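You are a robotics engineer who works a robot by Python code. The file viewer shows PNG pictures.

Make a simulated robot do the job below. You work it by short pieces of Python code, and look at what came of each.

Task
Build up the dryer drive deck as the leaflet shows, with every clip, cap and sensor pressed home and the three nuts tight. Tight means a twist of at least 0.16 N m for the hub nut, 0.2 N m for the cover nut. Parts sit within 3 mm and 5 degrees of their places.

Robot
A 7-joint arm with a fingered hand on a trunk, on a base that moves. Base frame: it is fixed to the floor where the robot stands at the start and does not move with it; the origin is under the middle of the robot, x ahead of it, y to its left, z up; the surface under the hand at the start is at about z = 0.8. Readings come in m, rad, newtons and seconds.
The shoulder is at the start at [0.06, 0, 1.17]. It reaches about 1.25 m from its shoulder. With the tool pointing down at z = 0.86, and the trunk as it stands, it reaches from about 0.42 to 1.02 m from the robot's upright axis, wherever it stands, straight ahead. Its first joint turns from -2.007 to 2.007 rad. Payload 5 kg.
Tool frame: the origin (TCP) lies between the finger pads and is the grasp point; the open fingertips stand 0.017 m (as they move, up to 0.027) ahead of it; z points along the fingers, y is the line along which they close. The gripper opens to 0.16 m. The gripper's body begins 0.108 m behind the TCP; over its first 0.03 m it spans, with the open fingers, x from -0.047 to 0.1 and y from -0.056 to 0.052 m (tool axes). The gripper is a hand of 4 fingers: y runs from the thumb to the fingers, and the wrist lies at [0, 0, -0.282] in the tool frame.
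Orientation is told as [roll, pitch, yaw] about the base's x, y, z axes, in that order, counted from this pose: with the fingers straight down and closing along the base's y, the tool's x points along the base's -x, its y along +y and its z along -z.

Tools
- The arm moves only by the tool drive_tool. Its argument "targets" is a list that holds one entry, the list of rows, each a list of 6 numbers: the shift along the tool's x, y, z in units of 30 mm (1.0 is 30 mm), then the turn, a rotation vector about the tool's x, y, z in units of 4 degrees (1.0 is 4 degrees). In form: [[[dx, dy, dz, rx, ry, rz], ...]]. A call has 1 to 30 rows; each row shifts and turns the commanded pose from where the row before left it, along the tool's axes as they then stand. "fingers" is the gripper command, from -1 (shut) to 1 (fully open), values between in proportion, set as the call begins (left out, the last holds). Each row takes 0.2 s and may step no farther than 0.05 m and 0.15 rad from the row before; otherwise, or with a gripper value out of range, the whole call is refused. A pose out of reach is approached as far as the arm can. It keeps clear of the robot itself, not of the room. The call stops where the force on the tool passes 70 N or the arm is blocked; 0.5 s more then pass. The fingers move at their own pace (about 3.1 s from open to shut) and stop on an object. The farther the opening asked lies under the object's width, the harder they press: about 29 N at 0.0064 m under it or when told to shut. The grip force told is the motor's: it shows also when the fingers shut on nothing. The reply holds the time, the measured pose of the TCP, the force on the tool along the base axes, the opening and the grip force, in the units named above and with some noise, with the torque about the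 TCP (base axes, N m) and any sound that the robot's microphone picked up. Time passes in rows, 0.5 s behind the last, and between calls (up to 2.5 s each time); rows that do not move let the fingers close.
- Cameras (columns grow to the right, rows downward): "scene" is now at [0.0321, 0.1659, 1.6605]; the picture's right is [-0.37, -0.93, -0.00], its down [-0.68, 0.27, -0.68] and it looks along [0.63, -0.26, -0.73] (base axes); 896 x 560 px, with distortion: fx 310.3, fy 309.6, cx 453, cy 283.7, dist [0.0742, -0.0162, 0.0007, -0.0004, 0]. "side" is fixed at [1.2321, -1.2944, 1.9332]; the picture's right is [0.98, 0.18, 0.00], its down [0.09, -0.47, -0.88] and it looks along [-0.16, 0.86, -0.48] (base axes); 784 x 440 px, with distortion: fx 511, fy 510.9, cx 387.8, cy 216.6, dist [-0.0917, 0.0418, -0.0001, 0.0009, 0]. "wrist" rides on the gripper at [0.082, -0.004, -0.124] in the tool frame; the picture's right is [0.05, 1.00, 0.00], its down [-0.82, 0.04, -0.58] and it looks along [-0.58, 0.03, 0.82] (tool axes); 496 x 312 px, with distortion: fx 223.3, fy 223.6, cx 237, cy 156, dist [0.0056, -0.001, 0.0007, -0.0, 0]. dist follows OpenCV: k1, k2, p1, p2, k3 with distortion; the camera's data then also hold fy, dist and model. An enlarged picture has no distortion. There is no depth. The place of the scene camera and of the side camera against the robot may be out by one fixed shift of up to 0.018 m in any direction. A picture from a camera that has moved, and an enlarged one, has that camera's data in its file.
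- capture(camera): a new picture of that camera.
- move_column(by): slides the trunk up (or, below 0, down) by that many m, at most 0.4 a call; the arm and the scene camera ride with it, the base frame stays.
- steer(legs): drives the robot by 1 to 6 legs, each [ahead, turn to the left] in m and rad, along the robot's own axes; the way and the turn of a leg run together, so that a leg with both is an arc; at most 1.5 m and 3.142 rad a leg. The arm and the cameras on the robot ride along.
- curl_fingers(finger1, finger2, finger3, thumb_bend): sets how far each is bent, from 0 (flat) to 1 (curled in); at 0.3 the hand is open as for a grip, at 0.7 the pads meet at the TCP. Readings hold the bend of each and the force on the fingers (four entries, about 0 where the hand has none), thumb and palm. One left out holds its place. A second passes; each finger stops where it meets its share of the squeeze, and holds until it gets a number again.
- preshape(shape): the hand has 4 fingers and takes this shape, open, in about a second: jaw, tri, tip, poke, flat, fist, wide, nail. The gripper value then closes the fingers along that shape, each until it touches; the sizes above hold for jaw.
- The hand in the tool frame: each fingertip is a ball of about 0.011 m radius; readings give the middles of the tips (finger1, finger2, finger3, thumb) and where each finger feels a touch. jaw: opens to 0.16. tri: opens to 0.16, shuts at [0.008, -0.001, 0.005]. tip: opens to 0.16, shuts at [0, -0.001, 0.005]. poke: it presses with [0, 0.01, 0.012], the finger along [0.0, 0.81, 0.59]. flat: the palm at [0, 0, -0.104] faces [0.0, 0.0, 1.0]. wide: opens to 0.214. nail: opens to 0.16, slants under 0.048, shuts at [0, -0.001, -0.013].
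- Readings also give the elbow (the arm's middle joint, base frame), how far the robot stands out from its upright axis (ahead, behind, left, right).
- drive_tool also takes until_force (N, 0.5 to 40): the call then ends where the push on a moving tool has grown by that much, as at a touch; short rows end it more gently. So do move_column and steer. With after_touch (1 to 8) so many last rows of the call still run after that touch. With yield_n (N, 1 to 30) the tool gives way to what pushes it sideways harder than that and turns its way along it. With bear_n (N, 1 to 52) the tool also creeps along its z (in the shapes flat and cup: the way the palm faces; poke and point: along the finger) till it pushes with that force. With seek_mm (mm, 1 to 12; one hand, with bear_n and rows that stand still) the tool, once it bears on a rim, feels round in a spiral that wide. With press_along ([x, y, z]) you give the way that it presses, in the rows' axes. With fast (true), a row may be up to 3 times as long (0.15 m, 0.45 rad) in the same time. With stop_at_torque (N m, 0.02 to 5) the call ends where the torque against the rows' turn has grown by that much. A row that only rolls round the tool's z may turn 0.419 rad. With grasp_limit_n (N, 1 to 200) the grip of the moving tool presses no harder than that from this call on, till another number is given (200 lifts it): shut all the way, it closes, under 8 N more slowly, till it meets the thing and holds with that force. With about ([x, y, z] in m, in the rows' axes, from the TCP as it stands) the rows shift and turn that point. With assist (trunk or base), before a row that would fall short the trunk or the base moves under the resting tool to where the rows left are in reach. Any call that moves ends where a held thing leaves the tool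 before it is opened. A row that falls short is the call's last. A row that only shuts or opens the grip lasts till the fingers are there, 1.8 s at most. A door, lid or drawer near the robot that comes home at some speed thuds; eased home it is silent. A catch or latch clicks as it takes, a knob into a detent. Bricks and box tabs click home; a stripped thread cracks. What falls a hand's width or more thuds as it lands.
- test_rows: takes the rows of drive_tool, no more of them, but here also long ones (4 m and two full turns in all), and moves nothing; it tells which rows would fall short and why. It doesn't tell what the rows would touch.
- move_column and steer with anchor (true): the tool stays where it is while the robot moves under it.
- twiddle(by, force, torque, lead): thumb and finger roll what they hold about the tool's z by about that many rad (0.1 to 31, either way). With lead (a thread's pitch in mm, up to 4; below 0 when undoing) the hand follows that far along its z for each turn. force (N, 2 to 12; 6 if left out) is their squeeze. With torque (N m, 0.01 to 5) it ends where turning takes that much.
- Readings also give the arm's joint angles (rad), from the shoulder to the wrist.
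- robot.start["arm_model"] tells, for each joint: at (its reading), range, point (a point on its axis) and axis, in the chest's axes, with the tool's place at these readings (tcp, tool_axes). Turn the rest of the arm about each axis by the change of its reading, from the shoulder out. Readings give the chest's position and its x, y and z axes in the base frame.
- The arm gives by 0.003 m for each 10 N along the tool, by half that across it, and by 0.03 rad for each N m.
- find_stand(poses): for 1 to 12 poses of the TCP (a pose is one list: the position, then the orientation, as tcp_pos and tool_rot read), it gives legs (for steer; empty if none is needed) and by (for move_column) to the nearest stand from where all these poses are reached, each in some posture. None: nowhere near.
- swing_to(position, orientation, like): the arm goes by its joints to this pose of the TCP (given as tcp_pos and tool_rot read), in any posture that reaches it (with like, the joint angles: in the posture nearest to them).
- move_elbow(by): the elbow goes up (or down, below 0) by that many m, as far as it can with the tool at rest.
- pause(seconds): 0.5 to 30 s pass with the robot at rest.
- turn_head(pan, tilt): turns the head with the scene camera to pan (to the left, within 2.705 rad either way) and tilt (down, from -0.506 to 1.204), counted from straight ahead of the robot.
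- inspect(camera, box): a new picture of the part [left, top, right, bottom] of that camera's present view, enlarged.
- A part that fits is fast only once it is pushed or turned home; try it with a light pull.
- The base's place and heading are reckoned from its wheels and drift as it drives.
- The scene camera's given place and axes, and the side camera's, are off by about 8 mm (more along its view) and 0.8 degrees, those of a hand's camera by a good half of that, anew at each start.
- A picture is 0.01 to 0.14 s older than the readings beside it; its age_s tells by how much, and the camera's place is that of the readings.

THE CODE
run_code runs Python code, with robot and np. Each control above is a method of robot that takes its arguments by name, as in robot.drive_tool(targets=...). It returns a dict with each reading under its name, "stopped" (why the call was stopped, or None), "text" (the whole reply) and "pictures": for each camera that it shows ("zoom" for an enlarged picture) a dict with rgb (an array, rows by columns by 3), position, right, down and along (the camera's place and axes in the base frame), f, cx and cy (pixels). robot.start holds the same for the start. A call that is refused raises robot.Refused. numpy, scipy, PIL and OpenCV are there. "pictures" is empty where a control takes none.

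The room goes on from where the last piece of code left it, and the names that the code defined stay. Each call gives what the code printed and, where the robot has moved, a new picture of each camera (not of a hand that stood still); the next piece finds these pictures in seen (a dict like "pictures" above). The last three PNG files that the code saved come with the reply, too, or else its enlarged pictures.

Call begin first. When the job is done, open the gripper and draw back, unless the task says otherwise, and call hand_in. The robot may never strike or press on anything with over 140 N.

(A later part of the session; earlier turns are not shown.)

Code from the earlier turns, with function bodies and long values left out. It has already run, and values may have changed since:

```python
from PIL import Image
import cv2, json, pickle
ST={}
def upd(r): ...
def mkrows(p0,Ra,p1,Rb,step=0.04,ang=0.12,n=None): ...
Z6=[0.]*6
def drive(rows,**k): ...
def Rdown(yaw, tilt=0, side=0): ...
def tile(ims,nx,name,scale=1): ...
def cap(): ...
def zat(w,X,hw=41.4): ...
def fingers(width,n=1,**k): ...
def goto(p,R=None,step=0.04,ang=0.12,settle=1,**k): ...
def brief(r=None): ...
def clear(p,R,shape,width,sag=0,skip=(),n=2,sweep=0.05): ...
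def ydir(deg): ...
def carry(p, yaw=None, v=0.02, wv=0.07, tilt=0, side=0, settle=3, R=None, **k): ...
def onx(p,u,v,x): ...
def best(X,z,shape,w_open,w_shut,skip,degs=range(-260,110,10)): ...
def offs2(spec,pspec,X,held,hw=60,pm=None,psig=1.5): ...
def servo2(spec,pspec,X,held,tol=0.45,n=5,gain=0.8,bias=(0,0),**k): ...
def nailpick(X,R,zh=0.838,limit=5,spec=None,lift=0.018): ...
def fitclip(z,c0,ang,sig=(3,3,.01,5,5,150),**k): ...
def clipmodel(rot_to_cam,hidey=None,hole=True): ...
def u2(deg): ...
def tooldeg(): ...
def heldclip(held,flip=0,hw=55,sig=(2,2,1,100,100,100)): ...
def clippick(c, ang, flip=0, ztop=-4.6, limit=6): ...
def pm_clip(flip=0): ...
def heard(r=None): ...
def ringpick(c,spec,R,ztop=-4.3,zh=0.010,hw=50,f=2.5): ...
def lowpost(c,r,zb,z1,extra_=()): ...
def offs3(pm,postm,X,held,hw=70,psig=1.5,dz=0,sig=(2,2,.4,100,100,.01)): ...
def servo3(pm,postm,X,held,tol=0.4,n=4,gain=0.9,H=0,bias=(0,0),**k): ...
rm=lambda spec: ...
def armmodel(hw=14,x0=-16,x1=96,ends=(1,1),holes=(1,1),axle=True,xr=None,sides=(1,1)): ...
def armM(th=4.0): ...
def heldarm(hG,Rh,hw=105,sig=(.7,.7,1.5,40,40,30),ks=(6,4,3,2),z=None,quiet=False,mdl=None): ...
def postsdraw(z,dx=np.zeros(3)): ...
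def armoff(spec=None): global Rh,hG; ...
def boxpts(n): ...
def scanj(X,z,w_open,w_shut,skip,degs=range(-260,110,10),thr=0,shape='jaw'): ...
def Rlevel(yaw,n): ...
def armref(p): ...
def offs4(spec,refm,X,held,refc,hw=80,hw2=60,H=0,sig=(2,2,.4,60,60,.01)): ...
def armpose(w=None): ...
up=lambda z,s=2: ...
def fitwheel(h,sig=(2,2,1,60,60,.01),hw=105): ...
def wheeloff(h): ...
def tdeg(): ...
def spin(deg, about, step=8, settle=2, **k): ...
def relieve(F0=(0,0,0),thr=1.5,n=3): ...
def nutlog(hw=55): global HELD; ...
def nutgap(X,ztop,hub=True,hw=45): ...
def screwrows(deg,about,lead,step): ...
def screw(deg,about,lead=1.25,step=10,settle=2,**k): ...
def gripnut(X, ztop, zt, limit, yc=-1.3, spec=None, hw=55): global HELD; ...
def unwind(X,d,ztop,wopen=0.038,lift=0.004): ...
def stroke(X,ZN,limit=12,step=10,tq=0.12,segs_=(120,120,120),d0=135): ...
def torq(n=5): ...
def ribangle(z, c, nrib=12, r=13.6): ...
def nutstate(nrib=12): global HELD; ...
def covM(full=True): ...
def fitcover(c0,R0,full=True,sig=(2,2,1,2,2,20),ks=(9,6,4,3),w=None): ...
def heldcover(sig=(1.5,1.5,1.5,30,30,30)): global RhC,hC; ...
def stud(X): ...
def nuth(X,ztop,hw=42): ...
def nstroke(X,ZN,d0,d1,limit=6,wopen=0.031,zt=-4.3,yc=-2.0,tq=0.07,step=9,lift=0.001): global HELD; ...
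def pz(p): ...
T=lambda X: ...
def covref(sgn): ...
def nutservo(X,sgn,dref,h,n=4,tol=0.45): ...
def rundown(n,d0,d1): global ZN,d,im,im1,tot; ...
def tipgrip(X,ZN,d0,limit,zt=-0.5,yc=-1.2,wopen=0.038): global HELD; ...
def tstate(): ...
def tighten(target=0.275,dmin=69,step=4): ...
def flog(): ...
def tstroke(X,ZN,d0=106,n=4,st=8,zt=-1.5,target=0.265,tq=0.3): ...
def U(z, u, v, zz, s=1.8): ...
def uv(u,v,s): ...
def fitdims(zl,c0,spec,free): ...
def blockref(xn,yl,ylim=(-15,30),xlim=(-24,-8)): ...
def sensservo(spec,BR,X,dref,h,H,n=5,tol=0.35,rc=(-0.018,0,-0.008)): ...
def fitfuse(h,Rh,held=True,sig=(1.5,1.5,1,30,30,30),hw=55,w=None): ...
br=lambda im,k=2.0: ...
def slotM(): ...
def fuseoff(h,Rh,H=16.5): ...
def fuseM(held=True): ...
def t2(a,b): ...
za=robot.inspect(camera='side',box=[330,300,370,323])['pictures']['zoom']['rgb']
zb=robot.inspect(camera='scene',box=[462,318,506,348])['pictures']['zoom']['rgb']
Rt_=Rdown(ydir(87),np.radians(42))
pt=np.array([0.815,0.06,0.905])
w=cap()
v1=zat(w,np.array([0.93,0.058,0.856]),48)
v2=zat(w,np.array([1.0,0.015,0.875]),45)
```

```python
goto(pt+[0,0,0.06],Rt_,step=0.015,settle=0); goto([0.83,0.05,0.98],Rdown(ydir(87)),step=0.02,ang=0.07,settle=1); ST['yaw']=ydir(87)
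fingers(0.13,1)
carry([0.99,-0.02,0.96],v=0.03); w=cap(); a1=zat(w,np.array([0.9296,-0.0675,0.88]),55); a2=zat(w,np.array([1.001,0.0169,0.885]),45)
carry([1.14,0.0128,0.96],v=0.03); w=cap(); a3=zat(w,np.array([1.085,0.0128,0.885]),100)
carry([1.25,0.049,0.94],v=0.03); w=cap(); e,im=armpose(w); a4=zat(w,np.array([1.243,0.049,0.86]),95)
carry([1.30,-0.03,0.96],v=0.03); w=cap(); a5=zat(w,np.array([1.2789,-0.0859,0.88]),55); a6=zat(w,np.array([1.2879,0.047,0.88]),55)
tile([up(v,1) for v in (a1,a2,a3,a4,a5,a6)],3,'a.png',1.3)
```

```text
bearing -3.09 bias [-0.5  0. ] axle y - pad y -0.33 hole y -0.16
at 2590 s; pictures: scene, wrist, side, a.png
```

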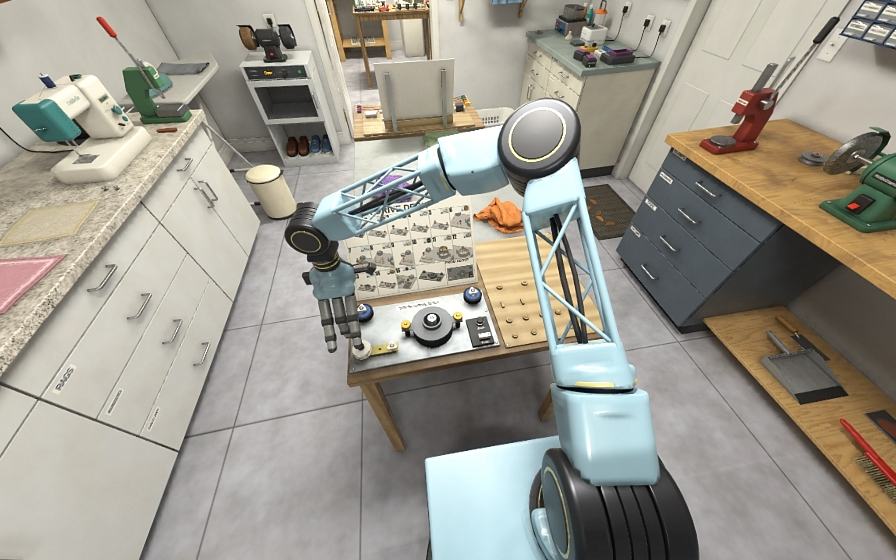

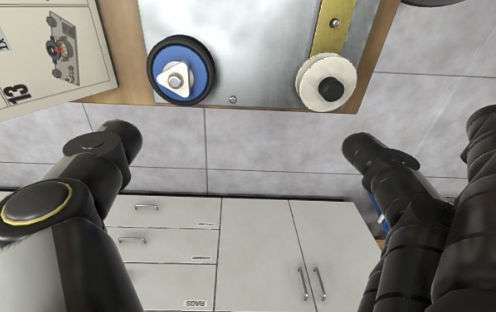

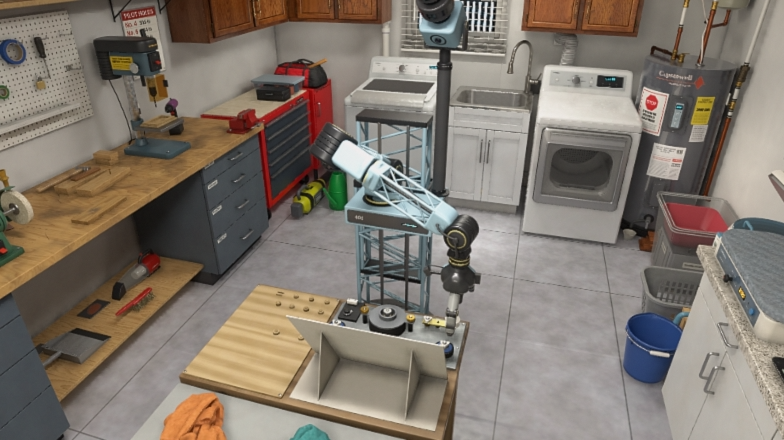

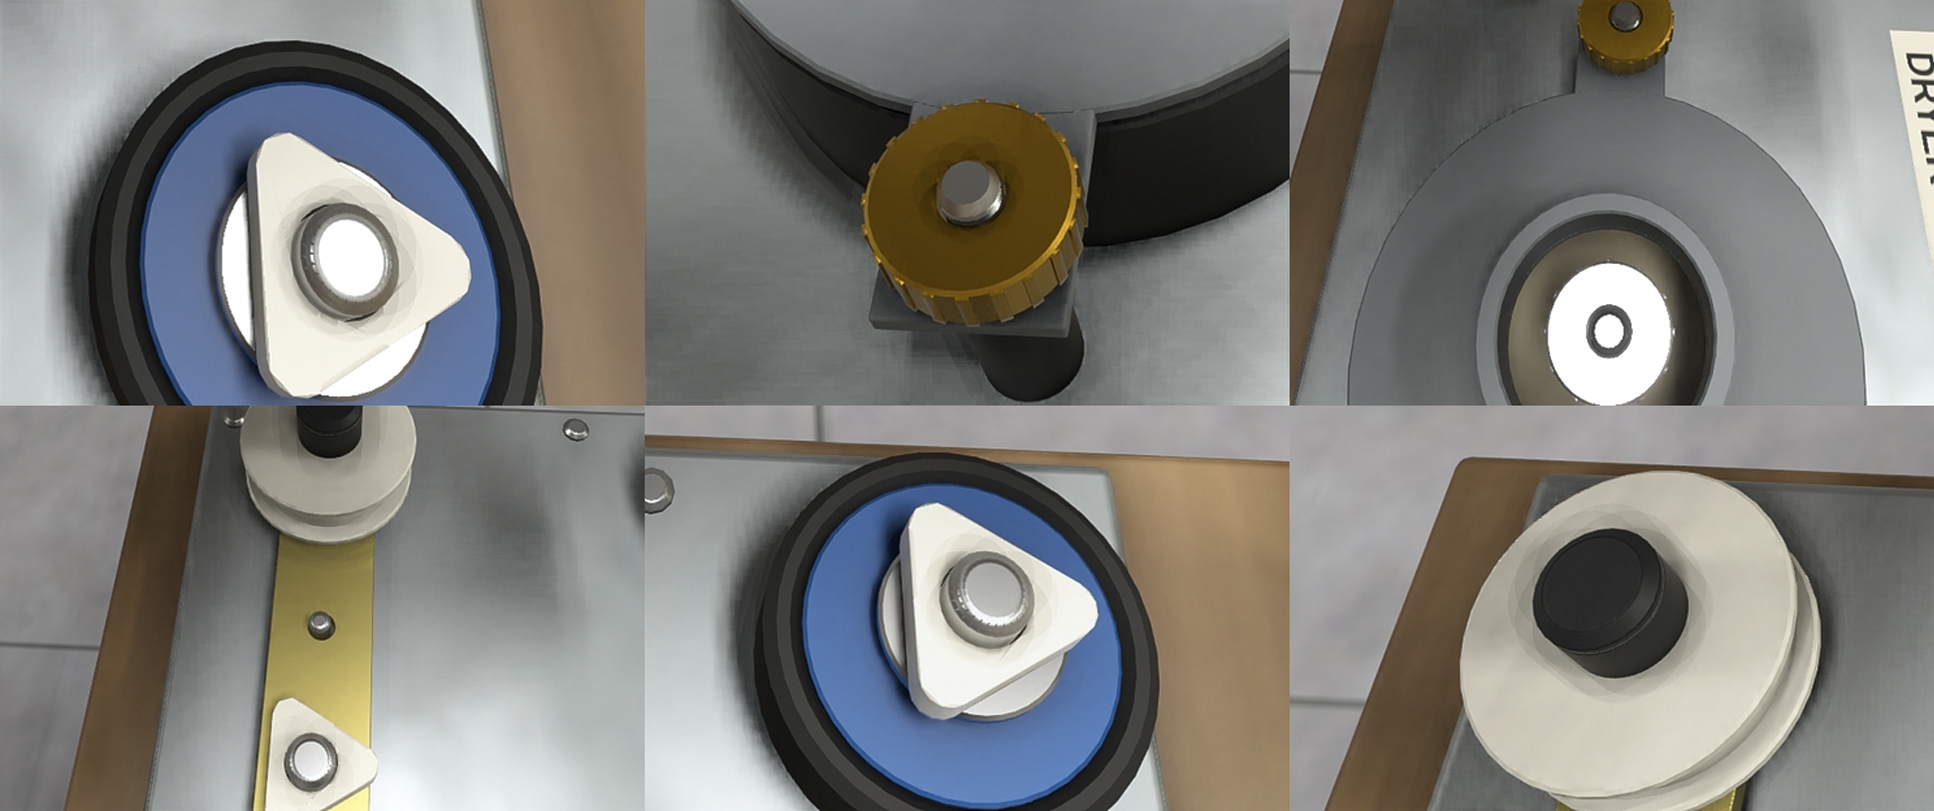

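```python
carry([1.25,0.03,1.05],v=0.035,settle=0)
upd(robot.preshape(shape='jaw')); drive([Z6]*2,fingers=1.0,grasp_limit_n=200)
carry([0.72,0.02,1.10],v=0.04); brief()
r=robot.pause(seconds=3); print([l for l in r['text'].split('\n') if 'heard' in l])
za=robot.inspect(camera='scene',box=[335,255,515,380])['pictures']['zoom']['rgb']
Image.fromarray(cv2.resize(za,None,fx=1.8,fy=1.8,interpolation=cv2.INTER_CUBIC)).save('a.png')
```

```text
t 2598.0 p [0.7184 0.0206 1.1006] rot [ 0.     0.002 -0.056] F [-0.3  0.3 -0.5] T [ 0.02  0.01 -0.03] w 0.1593 g 0.0 stop 
[]
at 2601 s; pictures: scene, wrist, side, a.png
```

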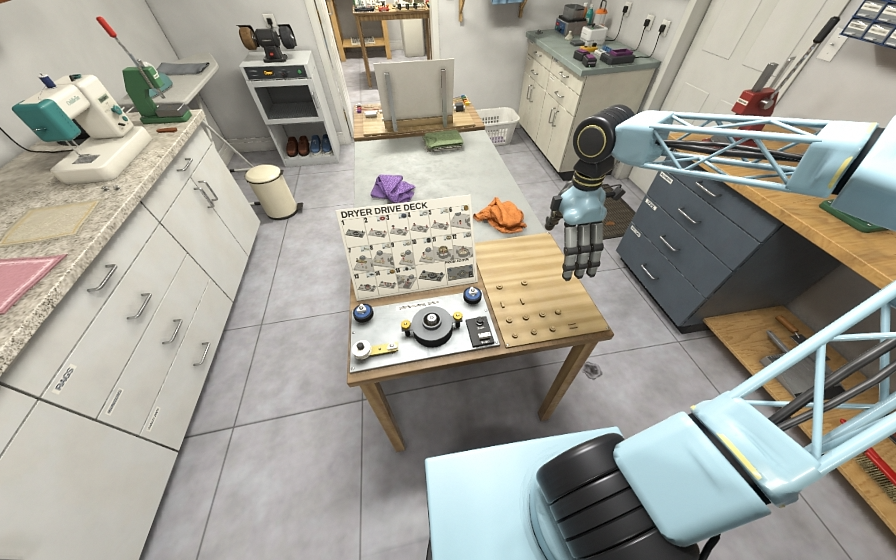

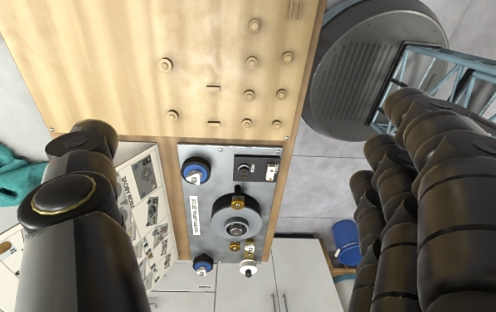

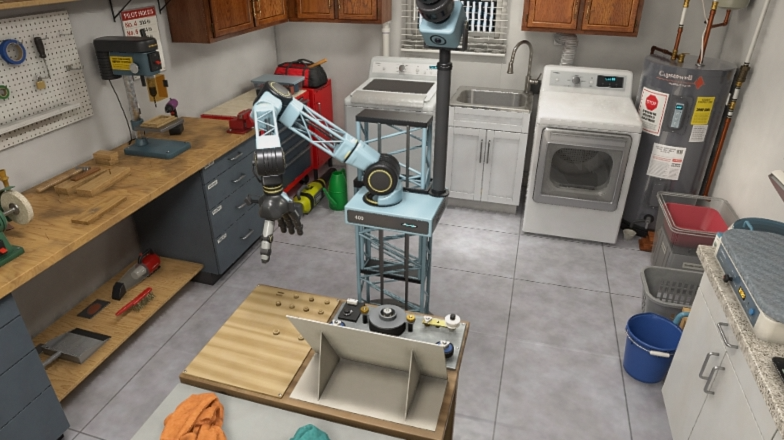

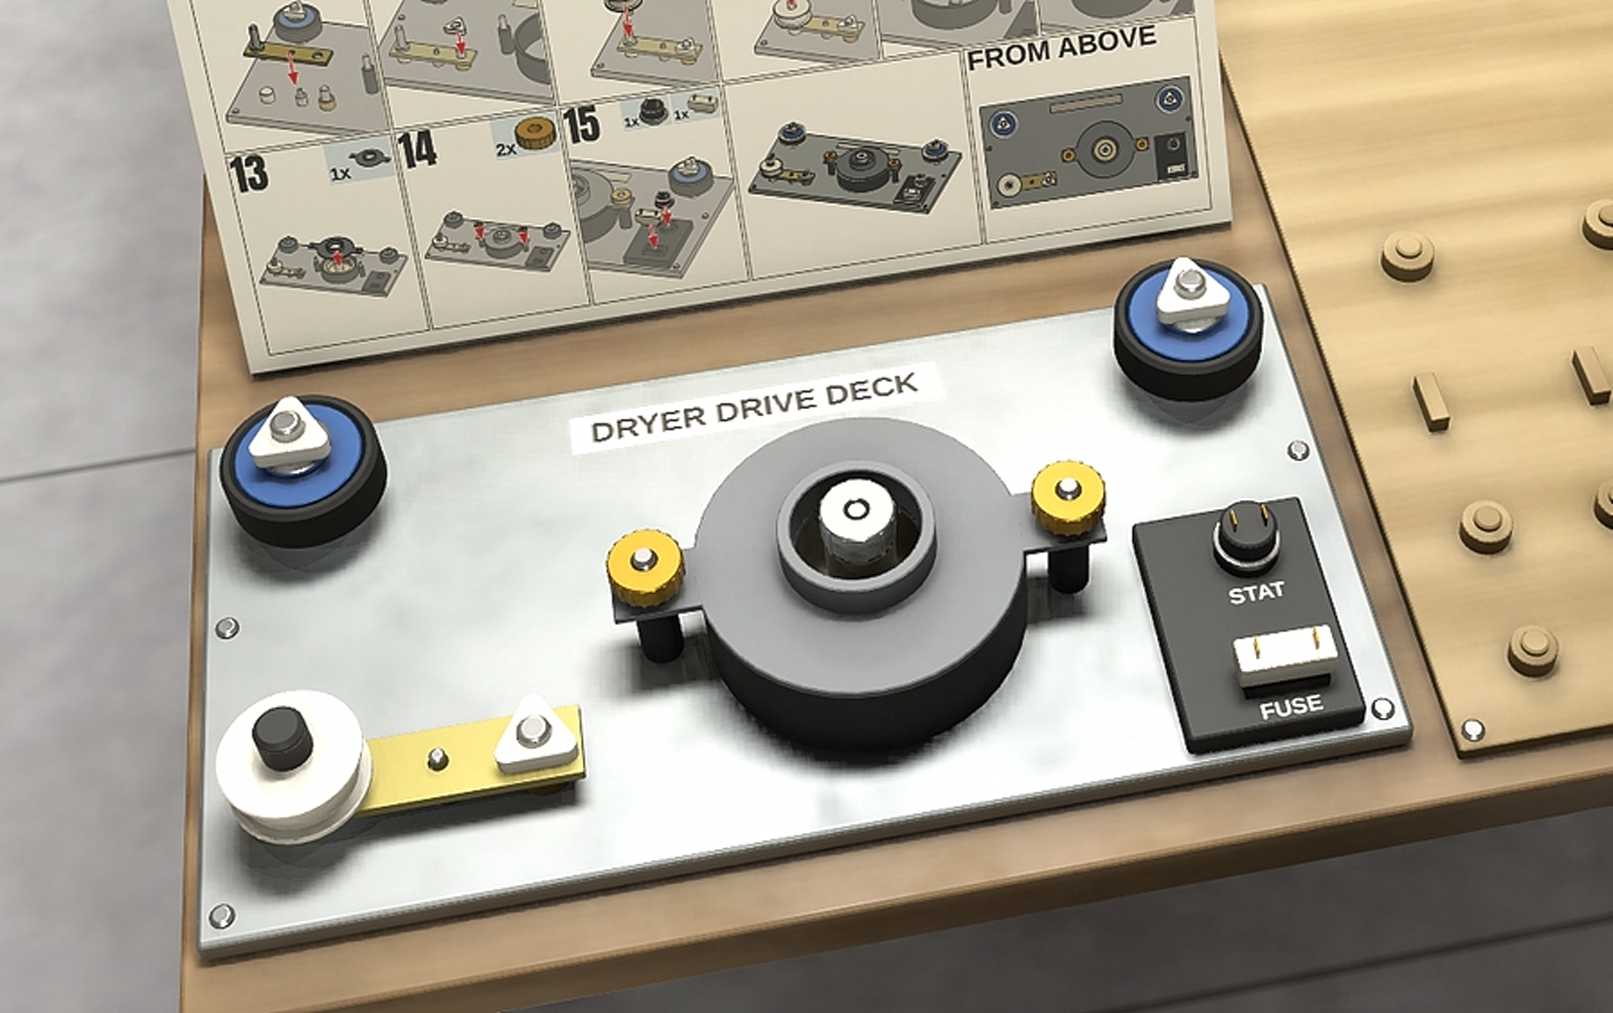

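Request:
hand_in()

```text
Handed in.
```

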